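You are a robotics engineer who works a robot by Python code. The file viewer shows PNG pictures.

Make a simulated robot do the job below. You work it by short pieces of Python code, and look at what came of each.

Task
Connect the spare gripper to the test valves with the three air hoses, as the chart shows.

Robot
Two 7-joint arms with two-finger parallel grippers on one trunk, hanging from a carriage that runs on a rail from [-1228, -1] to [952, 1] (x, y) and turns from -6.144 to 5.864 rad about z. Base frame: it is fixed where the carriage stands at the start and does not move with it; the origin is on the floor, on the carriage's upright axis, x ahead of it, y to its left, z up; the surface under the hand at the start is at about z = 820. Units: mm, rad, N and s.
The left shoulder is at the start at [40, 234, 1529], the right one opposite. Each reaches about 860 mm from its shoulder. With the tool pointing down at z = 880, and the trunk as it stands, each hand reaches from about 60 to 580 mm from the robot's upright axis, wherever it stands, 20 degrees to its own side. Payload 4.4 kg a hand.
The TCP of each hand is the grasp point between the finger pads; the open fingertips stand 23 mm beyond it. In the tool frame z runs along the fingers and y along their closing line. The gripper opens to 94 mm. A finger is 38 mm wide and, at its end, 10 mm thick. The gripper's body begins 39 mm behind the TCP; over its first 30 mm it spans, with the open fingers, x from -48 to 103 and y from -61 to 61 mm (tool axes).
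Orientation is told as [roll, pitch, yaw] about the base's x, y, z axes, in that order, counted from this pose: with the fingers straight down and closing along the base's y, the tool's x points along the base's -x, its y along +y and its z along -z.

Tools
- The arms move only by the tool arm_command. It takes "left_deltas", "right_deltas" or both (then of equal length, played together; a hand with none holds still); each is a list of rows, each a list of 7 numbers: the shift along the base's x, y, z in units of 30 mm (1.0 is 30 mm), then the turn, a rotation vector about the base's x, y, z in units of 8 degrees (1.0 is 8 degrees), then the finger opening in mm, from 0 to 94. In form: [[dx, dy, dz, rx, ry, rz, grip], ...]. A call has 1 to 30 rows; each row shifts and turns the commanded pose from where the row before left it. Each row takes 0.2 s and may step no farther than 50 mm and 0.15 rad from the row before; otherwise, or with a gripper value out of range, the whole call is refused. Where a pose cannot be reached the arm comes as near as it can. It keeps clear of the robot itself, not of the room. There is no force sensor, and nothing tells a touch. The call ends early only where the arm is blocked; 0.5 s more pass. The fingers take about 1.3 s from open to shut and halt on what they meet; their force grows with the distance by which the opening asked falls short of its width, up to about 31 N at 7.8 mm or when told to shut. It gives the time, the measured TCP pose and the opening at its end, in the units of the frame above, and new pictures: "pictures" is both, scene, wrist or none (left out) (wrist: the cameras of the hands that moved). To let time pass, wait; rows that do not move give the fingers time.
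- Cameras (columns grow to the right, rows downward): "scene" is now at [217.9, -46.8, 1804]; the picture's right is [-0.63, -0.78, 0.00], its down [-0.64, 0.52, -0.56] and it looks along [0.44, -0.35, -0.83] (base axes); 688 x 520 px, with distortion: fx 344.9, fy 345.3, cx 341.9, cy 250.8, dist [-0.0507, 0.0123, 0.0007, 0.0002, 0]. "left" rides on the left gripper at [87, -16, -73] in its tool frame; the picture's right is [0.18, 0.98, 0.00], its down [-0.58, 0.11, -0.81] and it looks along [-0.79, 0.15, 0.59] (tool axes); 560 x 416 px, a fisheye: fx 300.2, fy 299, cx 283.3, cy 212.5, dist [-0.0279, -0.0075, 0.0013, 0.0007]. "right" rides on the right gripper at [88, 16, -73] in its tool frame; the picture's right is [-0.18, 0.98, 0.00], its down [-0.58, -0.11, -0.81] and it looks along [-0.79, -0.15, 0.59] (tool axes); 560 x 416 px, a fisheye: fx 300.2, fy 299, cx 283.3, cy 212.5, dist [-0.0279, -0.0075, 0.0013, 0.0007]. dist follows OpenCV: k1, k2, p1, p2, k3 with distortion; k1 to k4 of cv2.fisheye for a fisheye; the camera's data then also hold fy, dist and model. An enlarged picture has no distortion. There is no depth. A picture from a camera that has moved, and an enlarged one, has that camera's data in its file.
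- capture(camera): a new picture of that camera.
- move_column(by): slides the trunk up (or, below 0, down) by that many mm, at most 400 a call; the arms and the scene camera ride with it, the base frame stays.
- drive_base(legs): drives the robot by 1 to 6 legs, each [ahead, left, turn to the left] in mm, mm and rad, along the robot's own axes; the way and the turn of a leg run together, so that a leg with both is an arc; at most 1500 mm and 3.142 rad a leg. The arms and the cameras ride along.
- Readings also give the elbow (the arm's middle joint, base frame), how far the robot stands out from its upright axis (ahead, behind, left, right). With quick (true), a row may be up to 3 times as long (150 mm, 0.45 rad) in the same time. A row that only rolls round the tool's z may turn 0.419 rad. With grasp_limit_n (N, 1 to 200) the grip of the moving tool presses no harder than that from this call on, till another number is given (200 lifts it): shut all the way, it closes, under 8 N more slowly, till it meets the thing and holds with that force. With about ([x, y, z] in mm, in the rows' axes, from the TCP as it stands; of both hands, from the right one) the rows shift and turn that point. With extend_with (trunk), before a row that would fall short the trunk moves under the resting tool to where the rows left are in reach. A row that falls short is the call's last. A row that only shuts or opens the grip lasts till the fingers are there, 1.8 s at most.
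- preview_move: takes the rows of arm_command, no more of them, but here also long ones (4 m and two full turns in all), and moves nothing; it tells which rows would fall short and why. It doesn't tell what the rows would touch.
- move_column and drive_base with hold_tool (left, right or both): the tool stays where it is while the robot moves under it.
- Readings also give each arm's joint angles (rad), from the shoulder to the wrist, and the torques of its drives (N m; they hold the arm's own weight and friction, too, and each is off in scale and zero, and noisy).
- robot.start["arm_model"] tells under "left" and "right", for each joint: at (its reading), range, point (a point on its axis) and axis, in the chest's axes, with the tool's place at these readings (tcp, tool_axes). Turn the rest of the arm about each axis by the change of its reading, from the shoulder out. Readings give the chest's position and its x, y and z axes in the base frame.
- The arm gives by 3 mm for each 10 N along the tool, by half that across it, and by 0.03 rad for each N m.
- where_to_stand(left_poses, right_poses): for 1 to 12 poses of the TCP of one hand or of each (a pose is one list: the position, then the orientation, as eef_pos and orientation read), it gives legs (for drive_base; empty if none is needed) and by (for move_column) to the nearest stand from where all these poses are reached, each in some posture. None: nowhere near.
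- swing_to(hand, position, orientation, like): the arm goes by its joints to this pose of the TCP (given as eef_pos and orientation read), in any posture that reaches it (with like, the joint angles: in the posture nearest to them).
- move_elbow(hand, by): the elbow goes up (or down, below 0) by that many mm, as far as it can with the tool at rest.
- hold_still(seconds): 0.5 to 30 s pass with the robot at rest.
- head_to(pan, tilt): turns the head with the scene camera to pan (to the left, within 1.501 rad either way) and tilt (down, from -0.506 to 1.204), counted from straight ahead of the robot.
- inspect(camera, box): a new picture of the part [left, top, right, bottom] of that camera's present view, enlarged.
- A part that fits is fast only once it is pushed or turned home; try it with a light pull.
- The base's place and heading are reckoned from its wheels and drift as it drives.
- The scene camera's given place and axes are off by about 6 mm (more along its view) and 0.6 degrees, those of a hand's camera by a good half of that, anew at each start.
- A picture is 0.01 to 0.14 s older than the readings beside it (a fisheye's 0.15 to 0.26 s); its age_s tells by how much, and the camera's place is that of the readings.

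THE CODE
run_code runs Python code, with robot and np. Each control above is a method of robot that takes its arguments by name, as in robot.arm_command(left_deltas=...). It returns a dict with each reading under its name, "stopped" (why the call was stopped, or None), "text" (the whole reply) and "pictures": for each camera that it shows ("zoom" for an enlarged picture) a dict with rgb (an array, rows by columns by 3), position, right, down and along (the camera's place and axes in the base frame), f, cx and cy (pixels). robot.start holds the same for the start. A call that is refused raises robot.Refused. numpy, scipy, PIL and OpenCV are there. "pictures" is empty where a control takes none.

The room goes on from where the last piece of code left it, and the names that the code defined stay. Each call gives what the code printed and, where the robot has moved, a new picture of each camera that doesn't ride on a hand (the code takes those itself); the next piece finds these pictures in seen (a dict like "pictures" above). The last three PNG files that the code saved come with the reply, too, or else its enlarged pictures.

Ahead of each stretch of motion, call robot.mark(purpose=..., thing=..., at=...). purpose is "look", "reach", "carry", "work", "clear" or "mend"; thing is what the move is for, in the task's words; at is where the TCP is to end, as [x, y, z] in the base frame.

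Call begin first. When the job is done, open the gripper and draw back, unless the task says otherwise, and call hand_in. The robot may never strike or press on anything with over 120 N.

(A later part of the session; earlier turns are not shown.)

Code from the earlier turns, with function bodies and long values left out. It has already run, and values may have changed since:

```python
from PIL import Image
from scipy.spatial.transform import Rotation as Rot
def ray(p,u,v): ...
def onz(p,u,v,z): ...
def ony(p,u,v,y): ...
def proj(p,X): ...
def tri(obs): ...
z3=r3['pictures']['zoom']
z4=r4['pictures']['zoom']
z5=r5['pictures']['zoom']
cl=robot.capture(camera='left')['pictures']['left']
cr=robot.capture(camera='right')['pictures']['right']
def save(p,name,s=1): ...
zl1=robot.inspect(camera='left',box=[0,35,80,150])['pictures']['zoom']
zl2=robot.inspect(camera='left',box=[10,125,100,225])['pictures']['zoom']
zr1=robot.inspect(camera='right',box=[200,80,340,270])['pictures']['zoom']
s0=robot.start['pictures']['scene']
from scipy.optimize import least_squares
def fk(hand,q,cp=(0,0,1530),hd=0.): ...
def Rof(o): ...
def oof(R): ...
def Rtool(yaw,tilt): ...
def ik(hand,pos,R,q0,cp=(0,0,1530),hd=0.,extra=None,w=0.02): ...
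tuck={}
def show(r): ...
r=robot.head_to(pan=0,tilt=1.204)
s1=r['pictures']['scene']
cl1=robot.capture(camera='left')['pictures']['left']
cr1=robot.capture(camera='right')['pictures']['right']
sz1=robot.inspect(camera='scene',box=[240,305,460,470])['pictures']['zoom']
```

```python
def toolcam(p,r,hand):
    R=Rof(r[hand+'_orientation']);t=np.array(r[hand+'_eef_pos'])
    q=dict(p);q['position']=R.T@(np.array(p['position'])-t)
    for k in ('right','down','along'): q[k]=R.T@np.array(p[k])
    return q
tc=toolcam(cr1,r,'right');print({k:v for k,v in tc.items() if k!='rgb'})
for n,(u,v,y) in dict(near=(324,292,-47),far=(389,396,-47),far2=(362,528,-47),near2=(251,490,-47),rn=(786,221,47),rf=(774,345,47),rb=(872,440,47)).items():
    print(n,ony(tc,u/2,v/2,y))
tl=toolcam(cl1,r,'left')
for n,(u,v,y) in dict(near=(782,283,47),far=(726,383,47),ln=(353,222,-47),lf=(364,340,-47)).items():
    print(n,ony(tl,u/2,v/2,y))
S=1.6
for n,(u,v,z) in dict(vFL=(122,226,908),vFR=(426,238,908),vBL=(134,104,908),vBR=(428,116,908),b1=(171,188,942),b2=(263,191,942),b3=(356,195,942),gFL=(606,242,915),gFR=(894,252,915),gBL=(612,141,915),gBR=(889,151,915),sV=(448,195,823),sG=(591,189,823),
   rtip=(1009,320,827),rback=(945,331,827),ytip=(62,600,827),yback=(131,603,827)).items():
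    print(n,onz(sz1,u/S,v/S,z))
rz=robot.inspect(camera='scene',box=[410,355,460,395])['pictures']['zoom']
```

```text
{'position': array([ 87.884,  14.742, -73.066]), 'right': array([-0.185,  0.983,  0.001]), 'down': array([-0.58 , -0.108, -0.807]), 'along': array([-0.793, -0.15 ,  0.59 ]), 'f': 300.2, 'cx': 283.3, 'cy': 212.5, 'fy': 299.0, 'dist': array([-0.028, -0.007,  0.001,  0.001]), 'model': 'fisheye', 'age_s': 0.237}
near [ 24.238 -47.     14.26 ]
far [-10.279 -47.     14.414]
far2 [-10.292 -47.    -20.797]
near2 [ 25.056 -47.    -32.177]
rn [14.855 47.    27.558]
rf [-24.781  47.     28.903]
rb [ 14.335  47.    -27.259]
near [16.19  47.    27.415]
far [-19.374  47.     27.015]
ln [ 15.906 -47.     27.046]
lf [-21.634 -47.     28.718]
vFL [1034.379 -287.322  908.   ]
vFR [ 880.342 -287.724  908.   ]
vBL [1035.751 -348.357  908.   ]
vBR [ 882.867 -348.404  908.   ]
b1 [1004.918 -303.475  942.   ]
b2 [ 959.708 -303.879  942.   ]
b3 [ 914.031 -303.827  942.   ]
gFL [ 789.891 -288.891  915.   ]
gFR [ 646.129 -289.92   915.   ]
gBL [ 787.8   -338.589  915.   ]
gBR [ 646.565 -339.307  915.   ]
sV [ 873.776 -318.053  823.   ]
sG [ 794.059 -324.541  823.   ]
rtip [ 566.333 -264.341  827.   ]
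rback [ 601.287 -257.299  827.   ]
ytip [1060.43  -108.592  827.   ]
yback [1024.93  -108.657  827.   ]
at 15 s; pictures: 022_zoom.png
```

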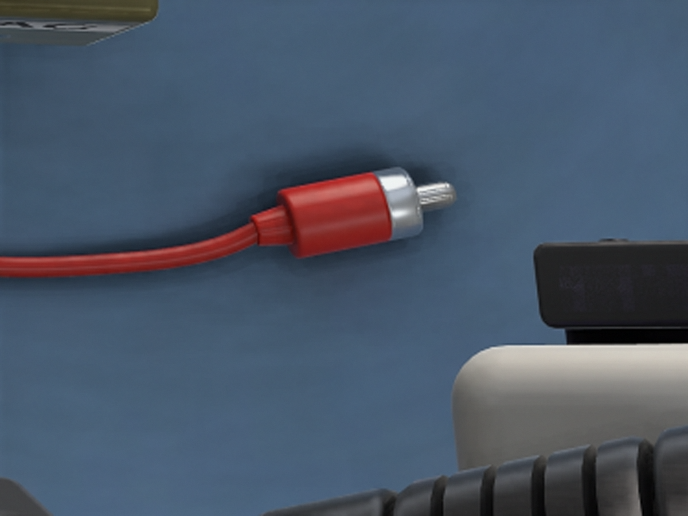

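```python
for n,(u,v,y) in dict(railLo1=(215,536,-61),railLo2=(905,478,61),railHi1=(188,652,-61),railHi2=(942,622,61)).items():
    print(n,ony(tc,u/2,v/2,y))
for n,(u,v,y) in dict(railLo1=(252,450,-61),railLo2=(880,503,61),railHi1=(218,576,-61),railHi2=(905,612,61)).items():
    print(n,ony(tl,u/2,v/2,y))
g1=robot.inspect(camera='scene',box=[390,355,510,460])['pictures']['zoom']
g2=robot.inspect(camera='scene',box=[170,355,290,460])['pictures']['zoom']
im=Image.fromarray(s0['rgb']).crop((330,235,430,360)).resize((700,875),Image.LANCZOS);im.save('a.png')
save(g1,'g1.png',1.3);save(g2,'g2.png',1.3)
```

```text
railLo1 [ 16.793 -61.    -35.859]
railLo2 [ -7.555  61.    -22.924]
railHi1 [ 16.807 -61.    -57.523]
railHi2 [ -7.904  61.    -51.616]
railLo1 [-10.582 -61.    -13.865]
railLo2 [  8.387  61.    -23.834]
railHi1 [-11.285 -61.    -40.972]
railHi2 [  8.005  61.    -46.548]
at 15 s; pictures: a.png, g1.png, g2.png
```

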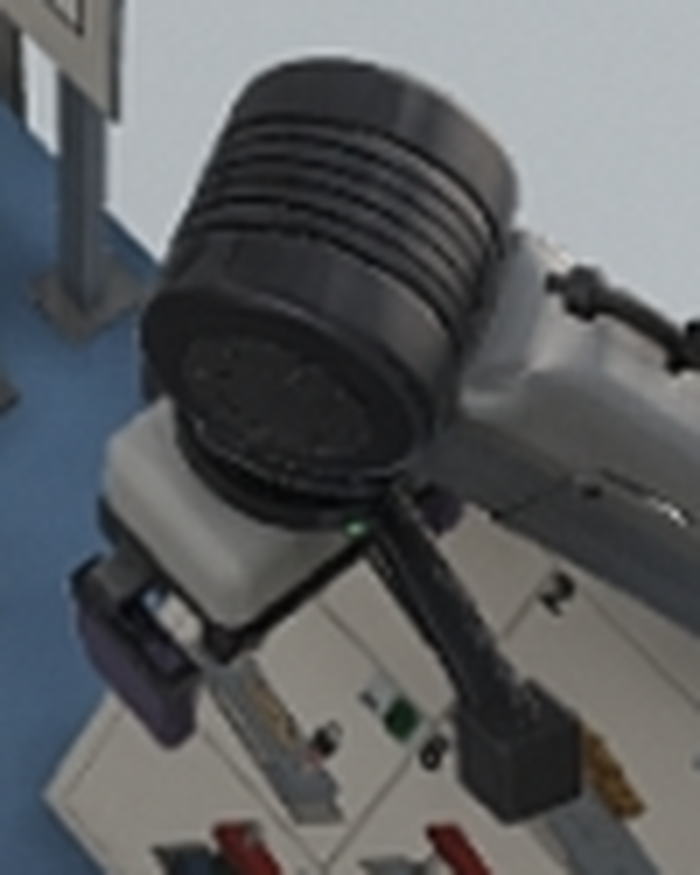

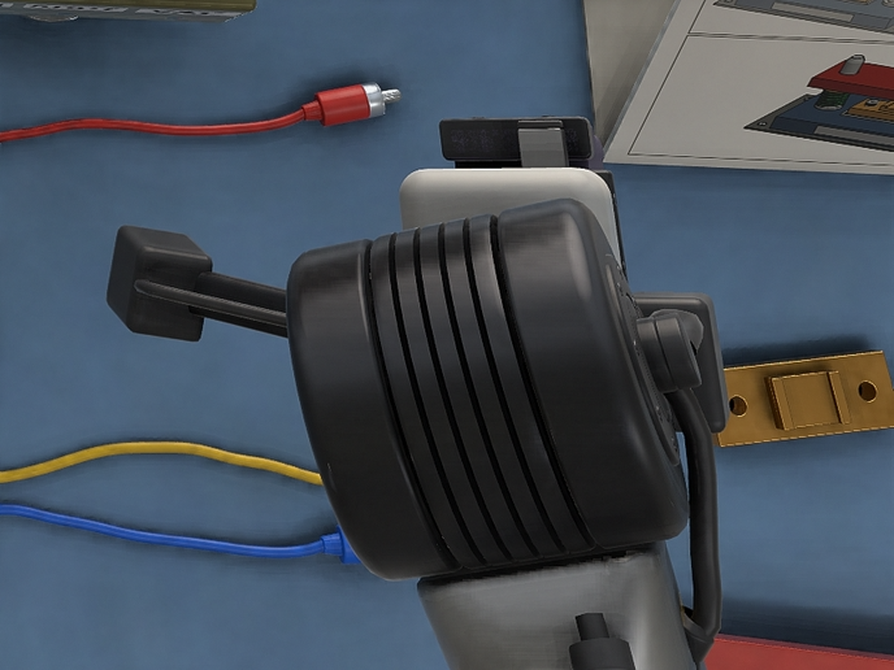

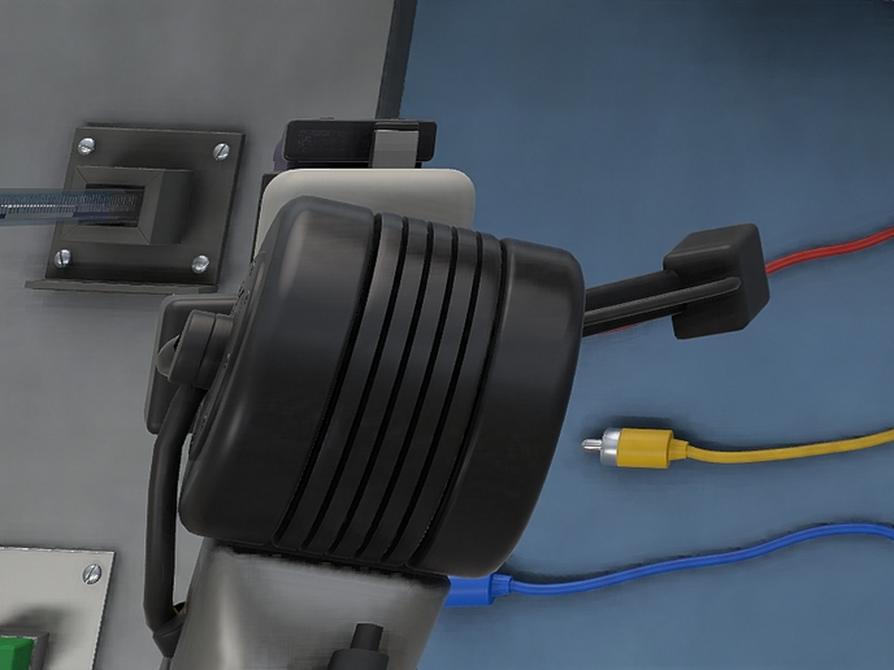

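```python
from PIL import ImageDraw
def onx(p,u,v,x):
    o,d=ray(p,u,v);return o+d*(x-o[0])/d[0]
for n,(u,v) in dict(railLo1=(215,536),railLo2=(905,478)).items():
    print(n,onz(tc,u/2,v/2,-39))
xr=onz(tc,560/2,512/2,-39);print(xr, onx(tc,560/2,682/2,xr[0]))
g1t=toolcam(g1,r,'right');g2t=toolcam(g2,r,'left');z3t=toolcam(z3,robot.start,'right')
print(g1t['position'],g2t['position'],z3t['position'])
for z in (-39,-55,-69,-90):
    print(z,[onz(g1t,u/1.3,v/1.3,z)[:2] for u,v in [(712,294),(724,428),(700,296),(402,175),(608,175),(441,120),(590,118)]])
im=Image.fromarray(z3['rgb']).crop((588,150,688,390)).resize((400,960),Image.LANCZOS);d=ImageDraw.Draw(im)
for z,c in ((-39,'red'),(-55,'yellow'),(-69,'lime'),(-90,'cyan')):
    pts=proj(z3t,[[-29,18,z],[-48,18,z],[-48,-18,z]]);d.line([((u-588)*4,(v-150)*4) for u,v in pts],fill=c)
    pts=proj(z3t,[[-27,-46,z],[-27,46,z],[27,46,z]]);d.line([((u-588)*4,(v-150)*4) for u,v in pts],fill=c)
im.save('a.png')
rzp=lambda u,v:onz(rz,u,v,828)
a=rzp(458,192);b=rzp(418,200);c=rzp(287,222);print(a,b,c,np.linalg.norm(a-b),np.linalg.norm(b-c),np.linalg.norm(rzp(325,181)-rzp(338,251)),np.linalg.norm(rzp(435,183)-rzp(439,208)))
```

```text
railLo1 [ 22.795 -54.605 -39.   ]
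railLo2 [ 23.043  46.169 -39.   ]
[ 24.659   2.    -39.   ] [ 24.659   2.124 -60.037]
[ -74.817   46.544 -734.753] [ -78.019  -42.886 -735.919] [ 181.647  226.764 -646.9  ]
-39 [array([-43.1  ,  13.617]), array([-40.921, -20.136]), array([-39.897,  13.058]), array([38.218, 45.226]), array([-20.06,  44.87]), array([25.04 , 60.583]), array([-17.292,  60.469])]
-55 [array([-43.829,  14.374]), array([-41.701, -18.603]), array([-40.7  ,  13.828]), array([35.619, 45.256]), array([-21.319,  44.908]), array([22.744, 60.261]), array([-18.615,  60.149])]
-69 [array([-44.467,  15.037]), array([-42.383, -17.261]), array([-41.403,  14.501]), array([33.344, 45.283]), array([-22.421,  44.942]), array([20.735, 59.978]), array([-19.772,  59.869])]
-90 [array([-45.425,  16.03 ]), array([-43.406, -15.248]), array([-42.457,  15.512]), array([29.932, 45.323]), array([-24.074,  44.993]), array([17.721, 59.554]), array([-21.509,  59.448])]
[ 565.141 -264.371  828.   ] [ 573.651 -262.435  828.   ] [ 601.403 -256.946  828.   ] 8.727971648799807 28.28942661130789 13.930661740708807 4.976944211401536
at 15 s; pictures: a.png
```

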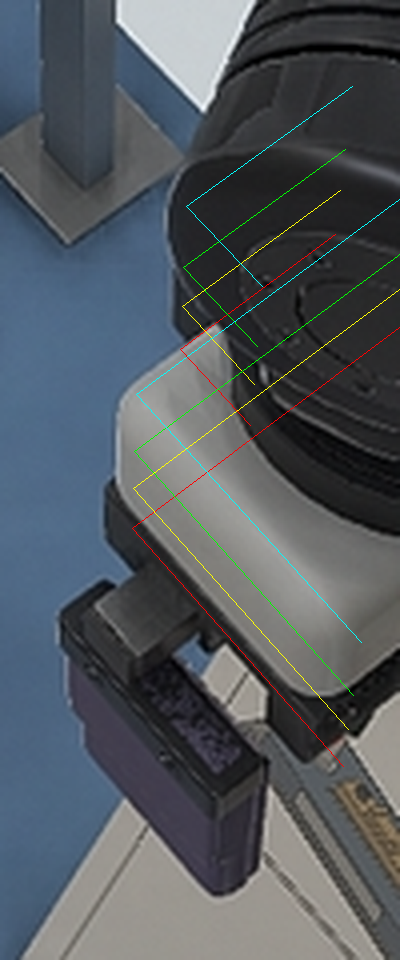

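```python
for n,o in dict(jbFR=[(z5,342,251),(zr1,355,368),(sz1,845/S,219/S)],jbBR=[(z5,390,214),(zr1,315,371),(sz1,844/S,166/S)],jtFR=[(z5,317,162),(zr1,356,459),(sz1,816/S,208/S)],
   solFR=[(z4,322,295),(zl2,263,367),(sz1,390/S,220/S)],solBR=[(z4,421,243),(zl2,133,331),(sz1,396/S,113/S)],btn=[(z4,322,263),(zl2,229,361),(sz1,356/S,195/S)],
   vtop=[(z4,346,366),(zl2,258,290),(sz1,426/S,238/S)],gtop=[(z5,368,353),(zl1,124,400),(zr1,372,311),(sz1,894/S,252/S)]).items():
    X,e=tri(o);print(n,X,np.round(e,1),tri(o[:-1])[0],tri([o[0],o[-1]])[0])
rl=robot.inspect(camera='scene',box=[255,315,340,365])['pictures']['zoom']
rg=robot.inspect(camera='scene',box=[350,320,430,370])['pictures']['zoom']
for n,(u,v) in dict(tip=(222,58),sh=(227,62),back=(243,75),rel=(248,81)).items(): print(n,onz(z3,u,v,827))
```

```text
jbFR [ 677.082 -302.716  940.66 ] [4.8 3.9 2.2] [ 689.563 -306.205  926.9  ] [ 676.929 -299.819  948.784]
jbBR [ 677.345 -327.23   940.718] [5.9 4.1 2.7] [ 693.182 -332.117  923.198] [ 677.261 -324.125  951.651]
jtFR [ 696.378 -305.009  986.342] [2.  4.7 2.9] [ 696.491 -306.54   986.188] [ 696.371 -302.857  984.932]
solFR [ 902.324 -287.776  942.742] [ 3.6 11.   7.5] [ 911.974 -289.875  936.036] [ 896.804 -290.829  945.169]
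solBR [ 898.227 -342.803  937.964] [2.7 1.1 2.2] [ 897.677 -340.977  938.823] [ 897.666 -342.176  940.903]
btn [ 914.575 -302.228  940.381] [2.6 1.2 1.8] [ 912.914 -299.995  942.083] [ 914.579 -301.762  941.877]
vtop [ 881.722 -286.421  909.634] [2.3 1.4 1.9] [ 884.101 -286.997  907.81 ] [ 880.304 -285.988  914.885]
gtop [ 648.89  -289.106  917.741] [1.6 2.7 3.4 2.2] [ 651.039 -289.888  915.492] [ 647.667 -288.17   920.324]
tip [1109.21  -138.563  827.   ]
sh [1099.406 -140.578  827.   ]
back [1068.127 -146.804  827.   ]
rel [1055.753 -147.328  827.   ]
at 15 s; pictures: 025_zoom.png, 026_zoom.png
```

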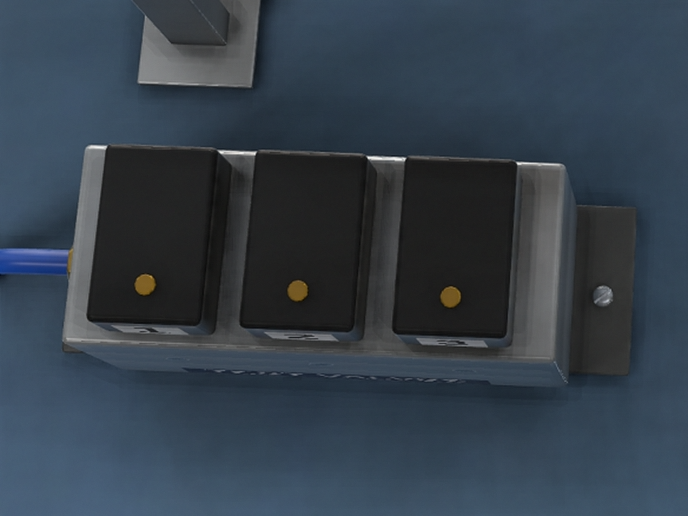

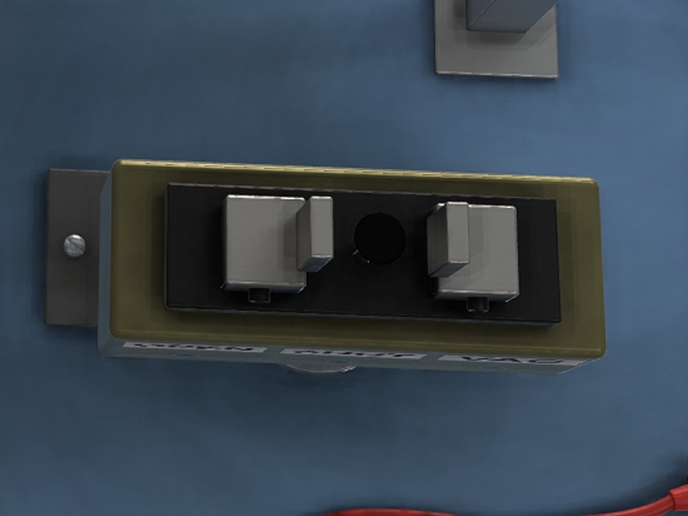

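```python
from scipy.interpolate import PchipInterpolator
from scipy.spatial.transform import Slerp
TH=np.radians(10)
last=r
def pose(r,h): return np.array(r[h+'_eef_pos'],float),Rof(r[h+'_orientation'])
CMD={h:pose(r,h) for h in ('left','right')}
GR={'left':94.,'right':94.}
def plan(h,wps,n,grip=None,ease=True):
    # wps: list of (s,pos,R) with s in (0,1]; returns poses at n rows
    p0,Ra=CMD[h]
    s=np.array([0]+[w[0] for w in wps]);Pp=np.array([p0]+[w[1] for w in wps],float)
    Rs=Rot.from_matrix(np.array([Ra]+[w[2] for w in wps]))
    t=np.arange(1,n+1)/n
    if ease: t=0.5*t+0.5*(3*t*t-2*t**3)
    t=np.clip(t,0,1)
    pp=PchipInterpolator(s,Pp)(t);rr=Slerp(s,Rs)(t).as_matrix()
    g=np.full(n,GR[h]) if grip is None else (np.full(n,float(grip)) if np.isscalar(grip) else np.array(grip,float))
    return list(zip(pp,rr,g))
def rows(h,path):
    p,R=CMD[h];out=[]
    for p2,R2,g in path:
        out.append([*map(float,(p2-p)/30),*map(float,Rot.from_matrix(R2@R.T).as_rotvec()/np.radians(8)),float(g)]);p,R=p2,R2
    return out
def go(paths,preview=False,**kw):
    global last
    a={h+'_deltas':rows(h,p) for h,p in paths.items()}
    if preview:
        for k,v in a.items():
            v=np.array(v);print(k,'max step',np.linalg.norm(v[:,:3],axis=1).max()*30,np.linalg.norm(v[:,3:6],axis=1).max()*np.radians(8))
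        x=robot.preview_move(**a);print(x['text']);return x
    x=robot.arm_command(**a,**kw);last=x
    for h,p in paths.items():
        CMD[h]=(p[-1][0].copy(),p[-1][1].copy());GR[h]=p[-1][2]
    print('stopped',x['stopped'],'t',x['t'])
    for h in paths:
        p,R=pose(x,h);print(h,p,x[h+'_orientation'],'w',x[h+'_gripper_width'],'err',p-CMD[h][0],Rot.from_matrix(R@CMD[h][1].T).as_rotvec(),'elbow',x[h+'_elbow'],'tq',x[h+'_joint torques'])
    return x
def grasp_pose(sh,yaw,lat=0,dz=0,df=0):
    d=np.array([np.cos(yaw),np.sin(yaw),0]);l=np.array([-np.sin(yaw),np.cos(yaw),0])
    return np.array(sh,float)+(df-26.2)*d+lat*l+[0,0,19.65+dz],Rtool(yaw,TH)
yl=np.radians(11);yr=np.radians(-168.8)
pl,Rl=grasp_pose([1100,-143,827],yl,0,45,-8);pr,Rr=grasp_pose([573.7,-262.4,827],yr,-14,45,-3)
print(pl,pr)
paths={'left':plan('left',[(1,pl,Rl)],8,40),'right':plan('right',[(1,pr,Rr)],8,54)}
go(paths,preview=True)
robot.mark(purpose='reach',thing='red hose plugs',at=list(map(float,pl)))
x=go(paths)
def cap(h):
    c=robot.capture(camera=h);return c['pictures'][h]
c=robot.capture(camera='left');print(c.keys())
A={'left':c['pictures']['left'],'right':cap('right')}
save(A['left'],'l.png',2);save(A['right'],'r.png',2)
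for h in A:
    t=toolcam(A[h],x,h);print(t['position'],t['along'],t['right'])
```

```text
[1066.428 -149.526  891.65 ] [ 599.625 -242.995  891.65 ]
left_deltas max step 30.59503606035271 0.046570938841448216
right_deltas max step 31.955610780338695 0.04597981597629486
every row is in reach
stopped None t 17.3
left [1063.6 -149.3  893.7] [0.002, -0.173, 0.188] w 40.1 err [-2.828  0.226  2.05 ] [ 0.002  0.002 -0.004] elbow [1064.0, 139.2, 1194.3] tq [-2.34, 1.77, -2.09, 7.4, -0.05, -0.13, -0.04]
right [ 601.7 -242.5  890.9] [-0.004, -0.181, -2.946] w 54.0 err [ 2.075  0.495 -0.75 ] [ 0.003  0.007 -0.001] elbow [558.3, 58.6, 1170.3] tq [0.62, -0.34, -0.54, 6.95, -0.16, 0.15, -0.05]
dict_keys(['stopped', 'text', 'taken', 'pictures'])
[ 86.121 -15.459 -72.031] [-0.793  0.149  0.591] [ 0.184  0.983 -0.001]
[ 87.691  16.122 -72.534] [-0.792 -0.147  0.593] [-0.183  0.983 -0.001]
at 17 s; pictures: scene, l.png, r.png
```

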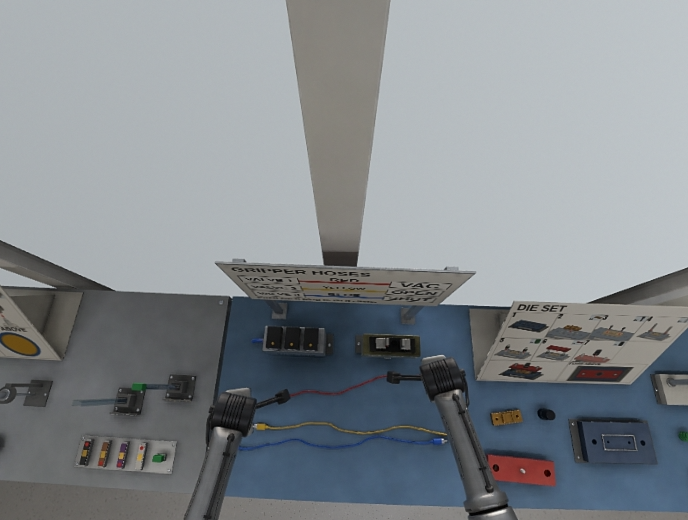

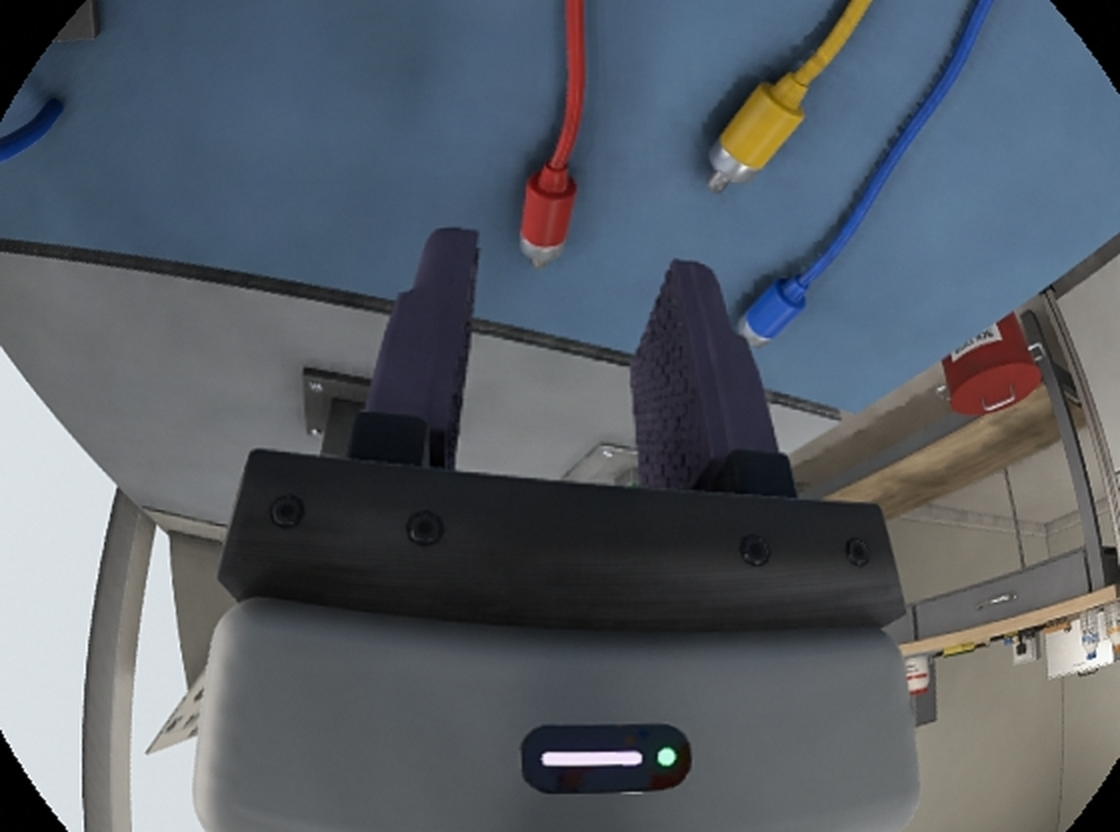

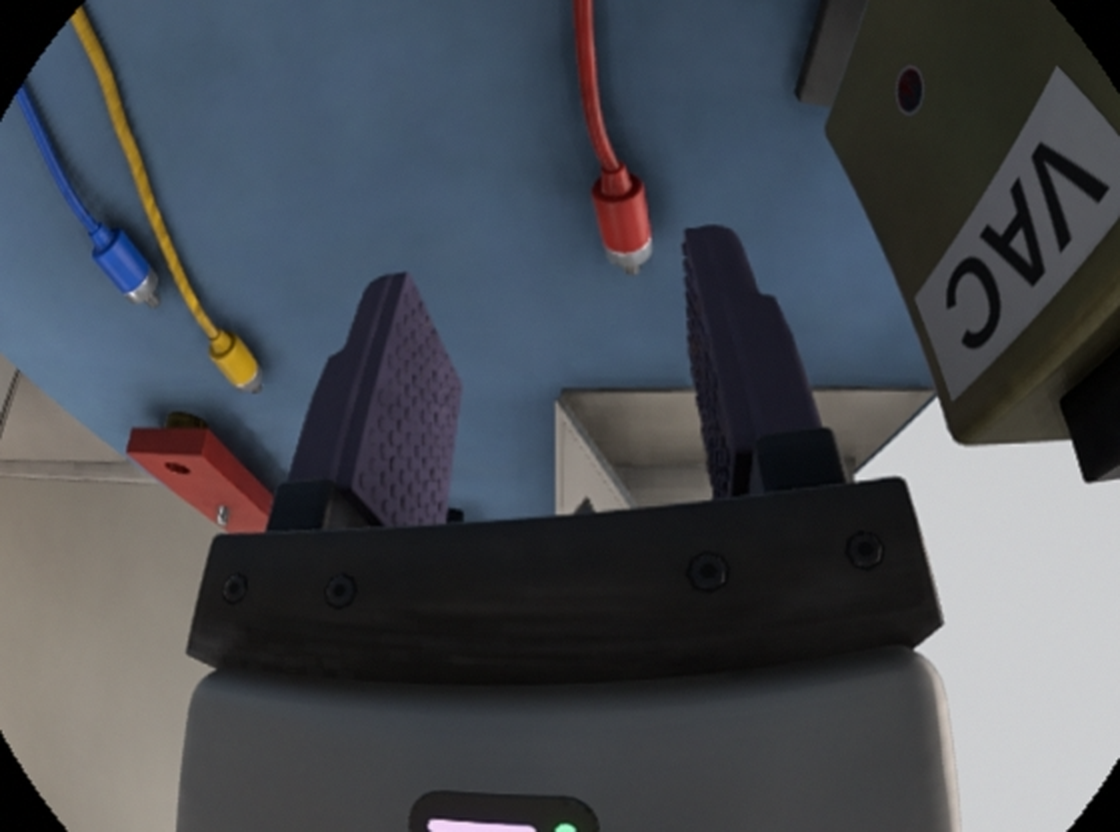

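```python
MT={'left':toolcam(cl,robot.start,'left'),'right':toolcam(cr,robot.start,'right')}
for h in MT: print({k:MT[h][k] for k in('position','right','down','along')})
def camR(p): return np.stack([p['right'],p['down'],p['along']],1)
def toolfromcam(p,h):
    R=camR(p)@camR(MT[h]).T;R=Rot.from_matrix(R).as_matrix()
    return np.array(p['position'])-R@MT[h]['position'],R
for h in A:
    p,R=toolfromcam(A[h],h);print(h,p,oof(R))
def zoom(h,box): return robot.inspect(camera=h,box=[int(round(b)) for b in box])['pictures']['zoom']
ZA={'left':zoom('left',[225,65,325,145]),'right':zoom('right',[265,70,365,150])}
for h in ZA:
    save(ZA[h],h[0]+'.png',2);print({k:v for k,v in ZA[h].items() if k!='rgb'},ZA[h]['rgb'].shape)
```

```text
{'position': array([ 88.131, -15.288, -73.224]), 'right': array([ 0.185,  0.983, -0.   ]), 'down': array([-0.581,  0.109, -0.807]), 'along': array([-0.793,  0.149,  0.591])}
{'position': array([ 88.368,  16.077, -72.1  ]), 'right': array([-0.186,  0.983,  0.001]), 'down': array([-0.581, -0.109, -0.806]), 'along': array([-0.792, -0.151,  0.591])}
left [1065.815 -149.111  892.899] [ 0.002 -0.173  0.187]
right [ 601.268 -243.097  891.229] [-0.002 -0.179 -2.943]
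{'position': array([ 971. , -182.8,  949.8]), 'right': array([-0.362,  0.931, -0.029]), 'down': array([0.405, 0.186, 0.895]), 'along': array([ 0.839,  0.312, -0.445]), 'f': 1508.3, 'cx': 327.3, 'cy': 868.8, 'age_s': 0.165} (560, 560, 3)
{'position': array([ 702.3, -239.3,  946.4]), 'right': array([ 0.014, -1.   ,  0.03 ]), 'down': array([-0.441,  0.021,  0.897]), 'along': array([-0.897, -0.026, -0.44 ]), 'f': 1501.1, 'cx': 99.7, 'cy': 842.5, 'age_s': 0.246} (560, 560, 3)
at 17 s; pictures: l.png, r.png
```

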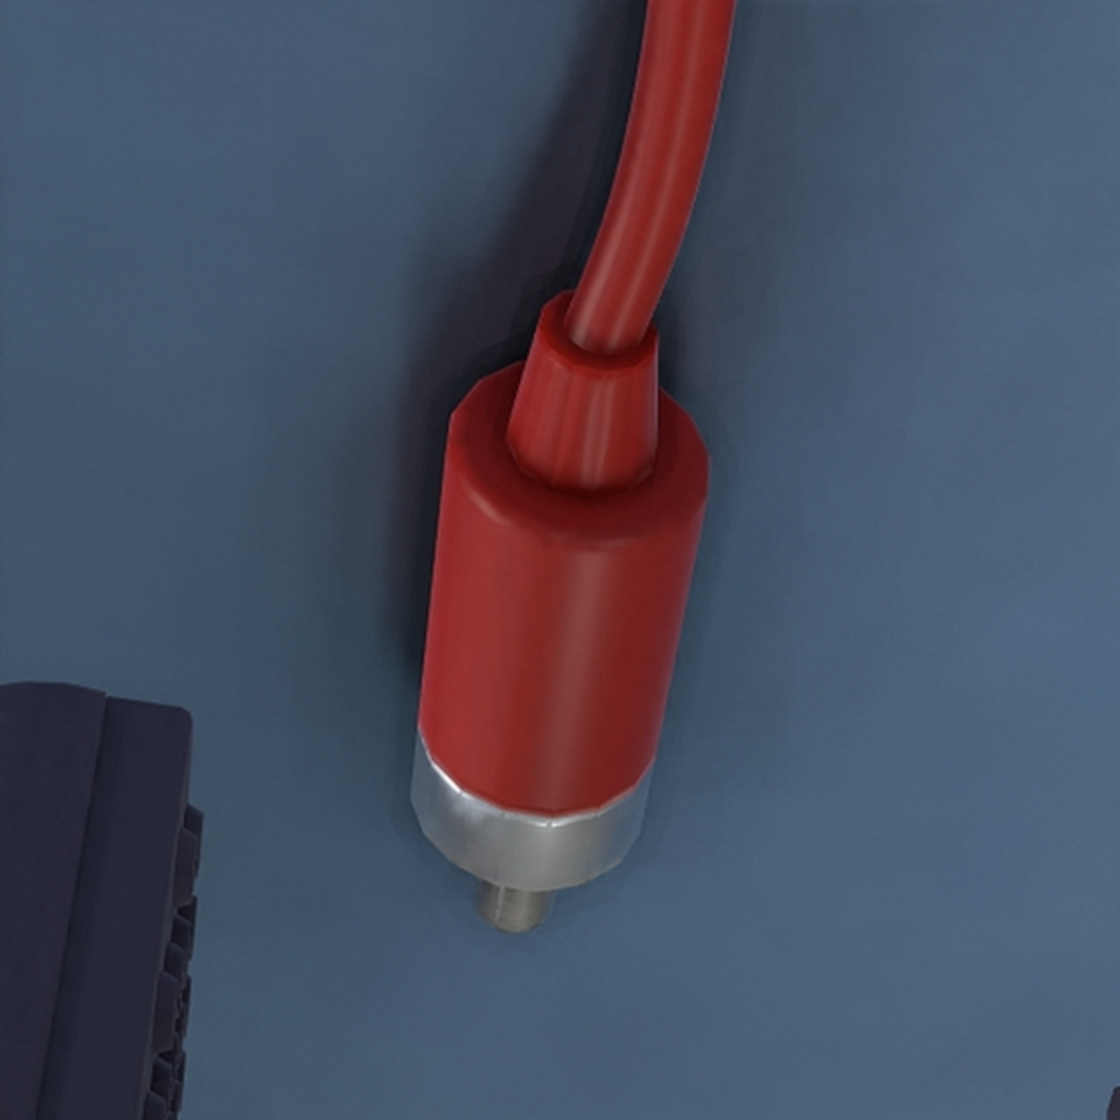

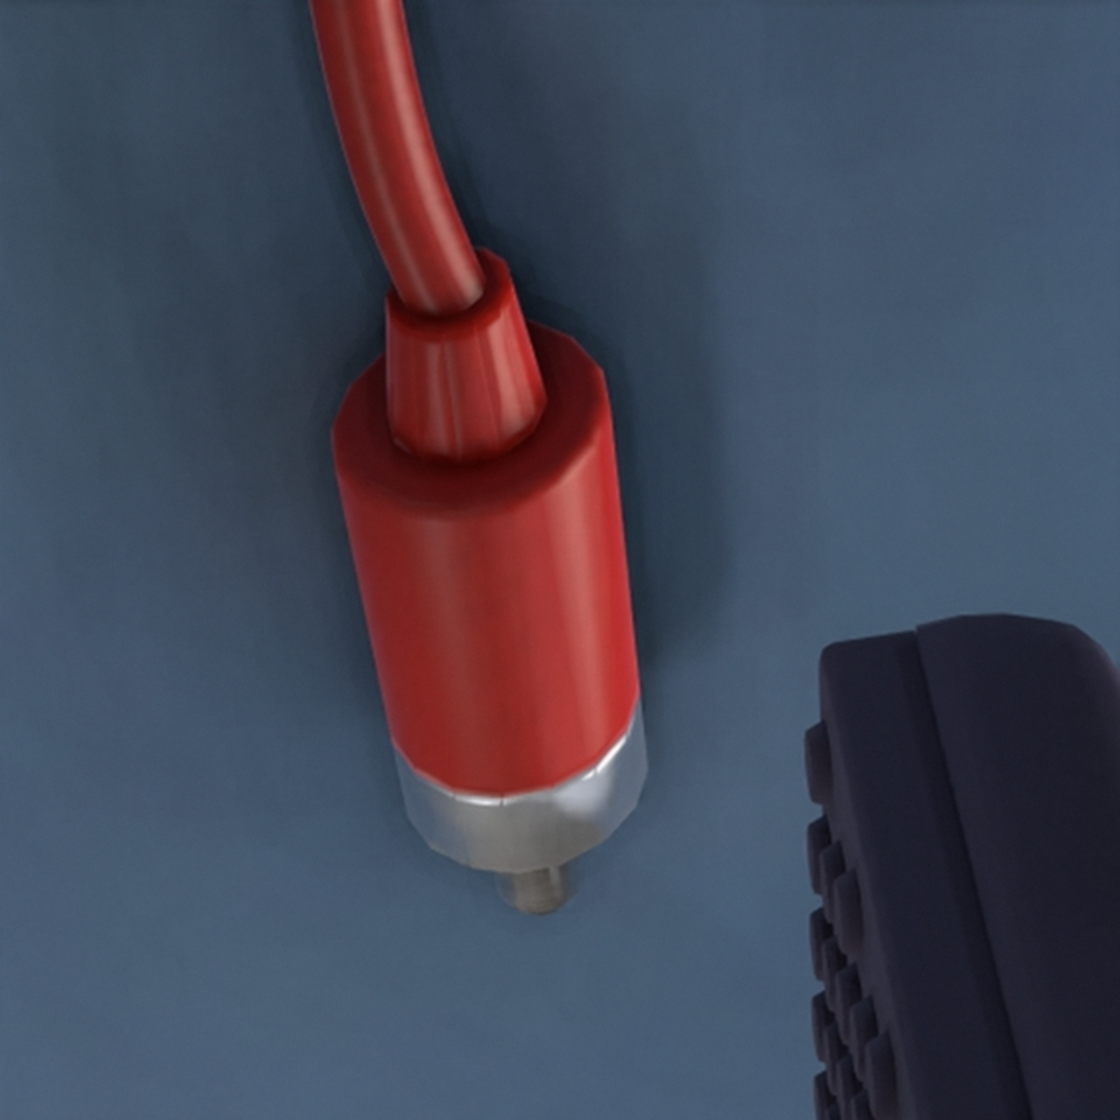

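```python
def nominal(h):
    sg=1 if h=='right' else -1
    al=np.array([-0.7925,-0.1495*sg,0.591]);al/=np.linalg.norm(al)
    ri=np.array([-0.1854*sg,0.9827,0]);ri-=al*(ri@al);ri/=np.linalg.norm(ri)
    return dict(position=np.array([87.5,16.*sg,-73.]),right=ri,down=np.cross(al,ri),along=al)
MT={h:nominal(h) for h in('left','right')}
def intool(p,h):
    q=dict(p);q.update(MT[h]);return q
FZ={'left':zoom('left',[205,100,375,210]),'right':zoom('right',[175,100,385,215])}
FZ2={'left':(zoom('left',[205,100,265,160]),zoom('left',[305,120,375,200])),'right':(zoom('right',[175,125,245,205]),zoom('right',[325,100,385,160]))}
def side(ps,name,s=1.5):
    ims=[Image.fromarray(p['rgb']) if isinstance(p,dict) else p for p in ps]
    ims=[i.resize((int(i.width*s),int(i.height*s)),Image.LANCZOS) for i in ims]
    W=sum(i.width for i in ims);H=max(i.height for i in ims);o=Image.new('RGB',(W,H));x=0
    for i in ims:o.paste(i,(x,0));x+=i.width
    o.save(name)
def bright(p,g=0.55): return Image.fromarray((255*(p['rgb']/255.)**g).astype(np.uint8))
side([bright(p) for p in FZ2['left']],'l.png',1);side([bright(p) for p in FZ2['right']],'r.png',1)
crops=[bright(cl1).crop((140,95,200,155)),bright(cl1).crop((365,125,425,185)),bright(cr1).crop((130,130,190,190)),bright(cr1).crop((375,95,435,155))]
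side(crops,'a.png',5)
```

```text
at 17 s; pictures: l.png, r.png, a.png
```

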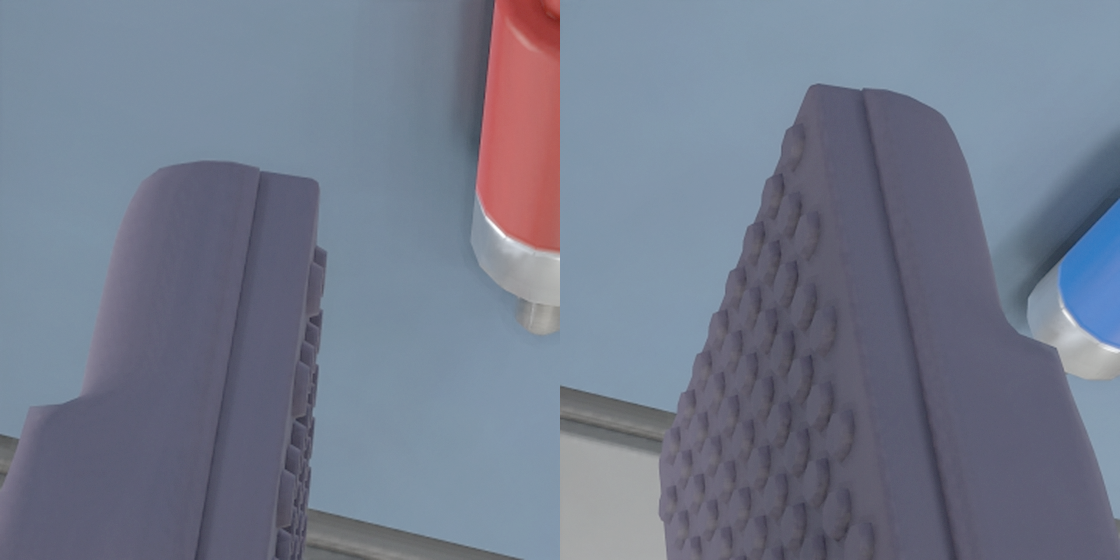

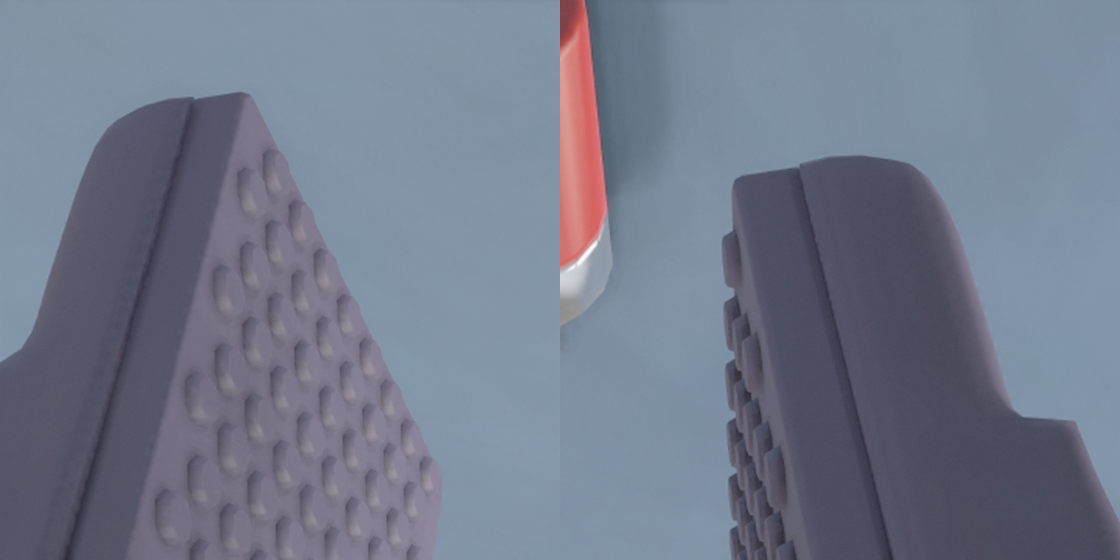

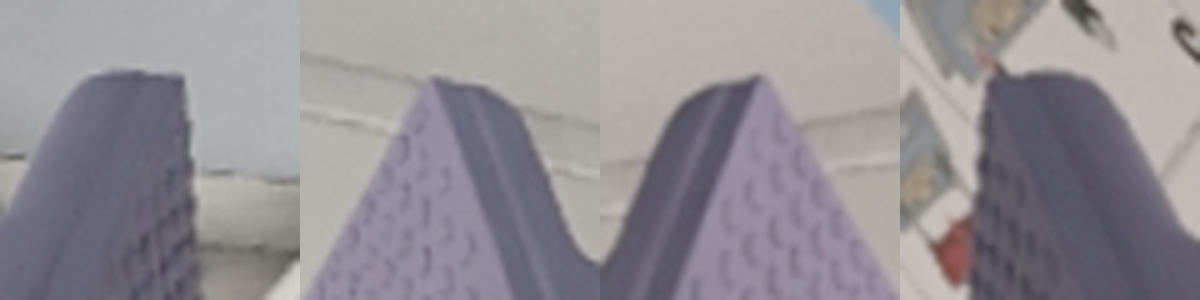

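```python
obsF={'left':[(FZ2['left'][0],319,180,-1,40.1),(FZ2['left'][1],815-560,83,1,40.1),(cl1,140+184/5-.5,95+76/5-.5,-1,94.2),(cl1,365+132/5-.5,125+75/5-.5,1,94.2)],
 'right':[(FZ2['right'][0],247,92,-1,54),(FZ2['right'][1],734-560,178,1,54),(cr1,130+162/5-.5,130+73/5-.5,-1,94),(cr1,375+88/5-.5,95+79/5-.5,1,94)]}
for h in obsF:
    def f(v):
        out=[]
        for p,u,vv,sg,w in obsF[h]:
            X=np.array([v[0],v[1]+sg*(w/2+v[3]),v[2]]);q=intool(p,h);o,d=ray(q,u,vv)
            e=(X-o)-d*((X-o)@d);out+=list(e)
        return out
    s=least_squares(f,[19,0,23,0.]);print(h,s.x,np.round(s.fun,2))
    s=least_squares(lambda v:f([*v,0.6]),[19,0,23]);print(h,s.x,np.round(s.fun,2))
    print([(ony(intool(p,h),u,v,sg*(w/2+.6)+s.x[1])) for p,u,v,sg,w in obsF[h]])
```

```text
left [13.414  0.496 30.465  1.194] [ 0.26 -0.14  0.18 -0.07 -0.17  0.01  0.27  0.14  0.24 -0.46  0.17 -0.43]
left [14.529  0.247 28.908] [ 0.25  0.13  0.18 -0.11 -0.42  0.07  0.29  0.01  0.21 -0.42  0.27 -0.47]
[array([ 16.435, -20.403,  25.734]), array([15.457, 20.897, 27.692]), array([ 14.274, -47.453,  28.653]), array([14.643, 47.947, 29.813])]
right [20.064 -1.846 20.446  0.609] [ 0.09 -0.11  0.01  0.14 -0.12  0.11 -0.39  0.11 -0.21  0.17  0.12  0.08]
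right [20.08  -1.842 20.424] [ 0.09 -0.1   0.01  0.14 -0.13  0.11 -0.39  0.1  -0.21  0.17  0.12  0.08]
[array([ 19.839, -29.442,  20.627]), array([20.797, 25.758, 19.127]), array([ 20.579, -49.442,  20.482]), array([19.629, 45.758, 20.734])]
at 17 s; pictures: none, as the robot has not moved
```

```python
OFF={'left':np.array([4.2,-0.25,-6.2]),'right':np.array([-1.4,1.84,2.3])}
def corr(p,h):
    t,R=toolfromcam(p,h);q=dict(p);q['position']=np.array(p['position'])+R@OFF[h];return q
def axes_of(yaw,pit):
    d=np.array([np.cos(yaw)*np.cos(pit),np.sin(yaw)*np.cos(pit),np.sin(pit)]);l=np.array([-np.sin(yaw),np.cos(yaw),0]);return d,l,np.cross(d,l)
def circ_res(p,pts,c,d,rad):
    out=[]
    for u,v in pts:
        o,w=ray(p,u,v);X=o+w*((c-o)@d)/(w@d);e=X-c;n=np.linalg.norm(e);e/=n
        t=np.cross(d,e);nn=np.cross(t,w);nn/=np.linalg.norm(nn)
        out.append((n-rad)*abs(e@nn))
    return out
def h2(pts): return [((u+.5)/2-.5,(v+.5)/2-.5) for u,v in pts]
V={'left':dict(back=h2([(451,414),(478,381),(523,361),(692,413),(710,456),(598,549)]),col=h2([(420,732),(432,762),(461,789),(503,808),(554,816),(601,808),(635,787),(655,757)]),sh=h2([(411,800),(423,832),(451,862),(586,884),(622,863),(641,833)])),
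 'right':dict(back=h2([(331,434),(347,390),(385,353),(528,321),(573,336),(602,368),(458,519)]),col=h2([(394,742),(414,768),(453,788),(502,793),(552,785),(597,763),(628,731),(640,695)]),sh=h2([(408,819),(430,847),(465,866),(511,873),(559,865),(604,841),(634,808),(648,770)]))}
for h,yaw,sh in (('left',yl,[1100,-143,827]),('right',yr,[573.7,-262.4,827])):
    p=corr(ZA[h],h)
    def f(v):
        d,l,u=axes_of(v[3],0);s=v[:3]
        return circ_res(p,V[h]['sh'],s,d,7)+circ_res(p,V[h]['col'],s-d*v[4],d,7)+circ_res(p,V[h]['back'],s-d*v[5],d,7)
    s=least_squares(f,[*sh,yaw,6,28]);print(h,s.x,np.degrees(s.x[3]),np.round(s.fun,2))
```

```text
left [1097.322 -145.193  824.988    0.227    6.202   25.572] 12.984295867740244 [-0.01 -0.02 -0.03  0.01  0.05  0.05  0.02  0.13  0.06 -0.04 -0.05 -0.04 -0.06 -0.02 -0.04 -0.05 -0.03  0.09 -0.04 -0.02]
right [ 569.452 -265.586  822.116   -2.925    6.373   25.773] -167.60132915629998 [ 0.09  0.03  0.01  0.01  0.   -0.03 -0.05  0.03  0.01 -0.   -0.06 -0.12 -0.02  0.09  0.15  0.06  0.04  0.01 -0.06 -0.09 -0.   -0.07 -0.15]
at 17 s; pictures: none, as the robot has not moved
```

```python
p=corr(A['right'],'right')
for y in (-286,-289,-292):
    print(y,ony(p,955/2,440/2,y),ony(p,826/2,130/2,y),ony(p,909.5/2,90/2,y))
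def scaled(p,X,z):
    o=p['position'];return o+(np.array(X)-o)*(z-o[2])/(X[2]-o[2])
shL=scaled(corr(ZA['left'],'left'),[1097.322,-145.193,824.988],827);shR=scaled(corr(ZA['right'],'right'),[569.452,-265.586,822.116],827)
print(shL,shR)
# tool pose at rest vs commanded
for h in A: print(h,toolfromcam(A[h],h)[0]-CMD[h][0])
```

```text
-286 [ 650.414 -286.     922.449] [ 650.226 -286.     867.629] [ 669.94  -286.     883.937]
-289 [ 647.014 -289.     920.972] [ 646.813 -289.     862.461] [ 667.854 -289.     879.867]
-292 [ 643.614 -292.     919.496] [ 643.4   -292.     857.293] [ 665.769 -292.     875.797]
[1095.292 -145.793  827.   ] [ 574.703 -264.622  827.   ]
left [-1.371  0.996  1.406]
right [ 2.352  0.124 -1.497]
at 17 s; pictures: none, as the robot has not moved
```

```python
def rebase(h,pic=None):
    pic=pic or cap(h);CMD[h]=toolfromcam(pic,h)
for h in A: rebase(h,A[h])
yl=np.radians(13);yr=np.radians(-167.8)
pl,Rl=grasp_pose(shL,yl,0,0.5);pr,Rr=grasp_pose(shR,yr,-13,0.5)
print(pl,pr)
robot.mark(purpose='reach',thing='red hose plugs',at=list(map(float,pl)))
x=go({'left':plan('left',[(1,pl,Rl)],5,30),'right':plan('right',[(1,pr,Rr)],5,52)})
B={h:cap(h) for h in A}
ZB={'left':zoom('left',[225,120,325,210]),'right':zoom('right',[275,120,375,210])}
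side([B['left'],B['right']],'a.png',1.2)
for h in ZB: save(ZB[h],h[0]+'.png',2);print(h,toolfromcam(B[h],h)[0]-CMD[h][0])
```

```text
[1069.763 -151.687  847.15 ] [ 597.564 -246.379  847.15 ]
stopped None t 18.6
left [1068.6 -153.7  846.1] [-0.003, -0.174, 0.231] w 30.4 err [-1.163 -2.013 -1.05 ] [-0.003 -0.     0.004] elbow [1064.1, 113.4, 1183.3] tq [-0.87, 0.79, -2.23, 6.72, -0.01, -0.12, 0.02]
right [ 596.7 -245.8  847.4] [0.006, -0.172, -2.933] w 51.9 err [-0.864  0.579  0.25 ] [-0.005 -0.004 -0.003] elbow [555.2, 38.3, 1167.6] tq [2.08, 0.59, 0.02, 5.95, -0.09, 0.19, -0.14]
left [-0.208 -1.238 -0.947]
right [-1.273  1.2   -0.273]
at 19 s; pictures: scene, a.png, l.png, r.png
```

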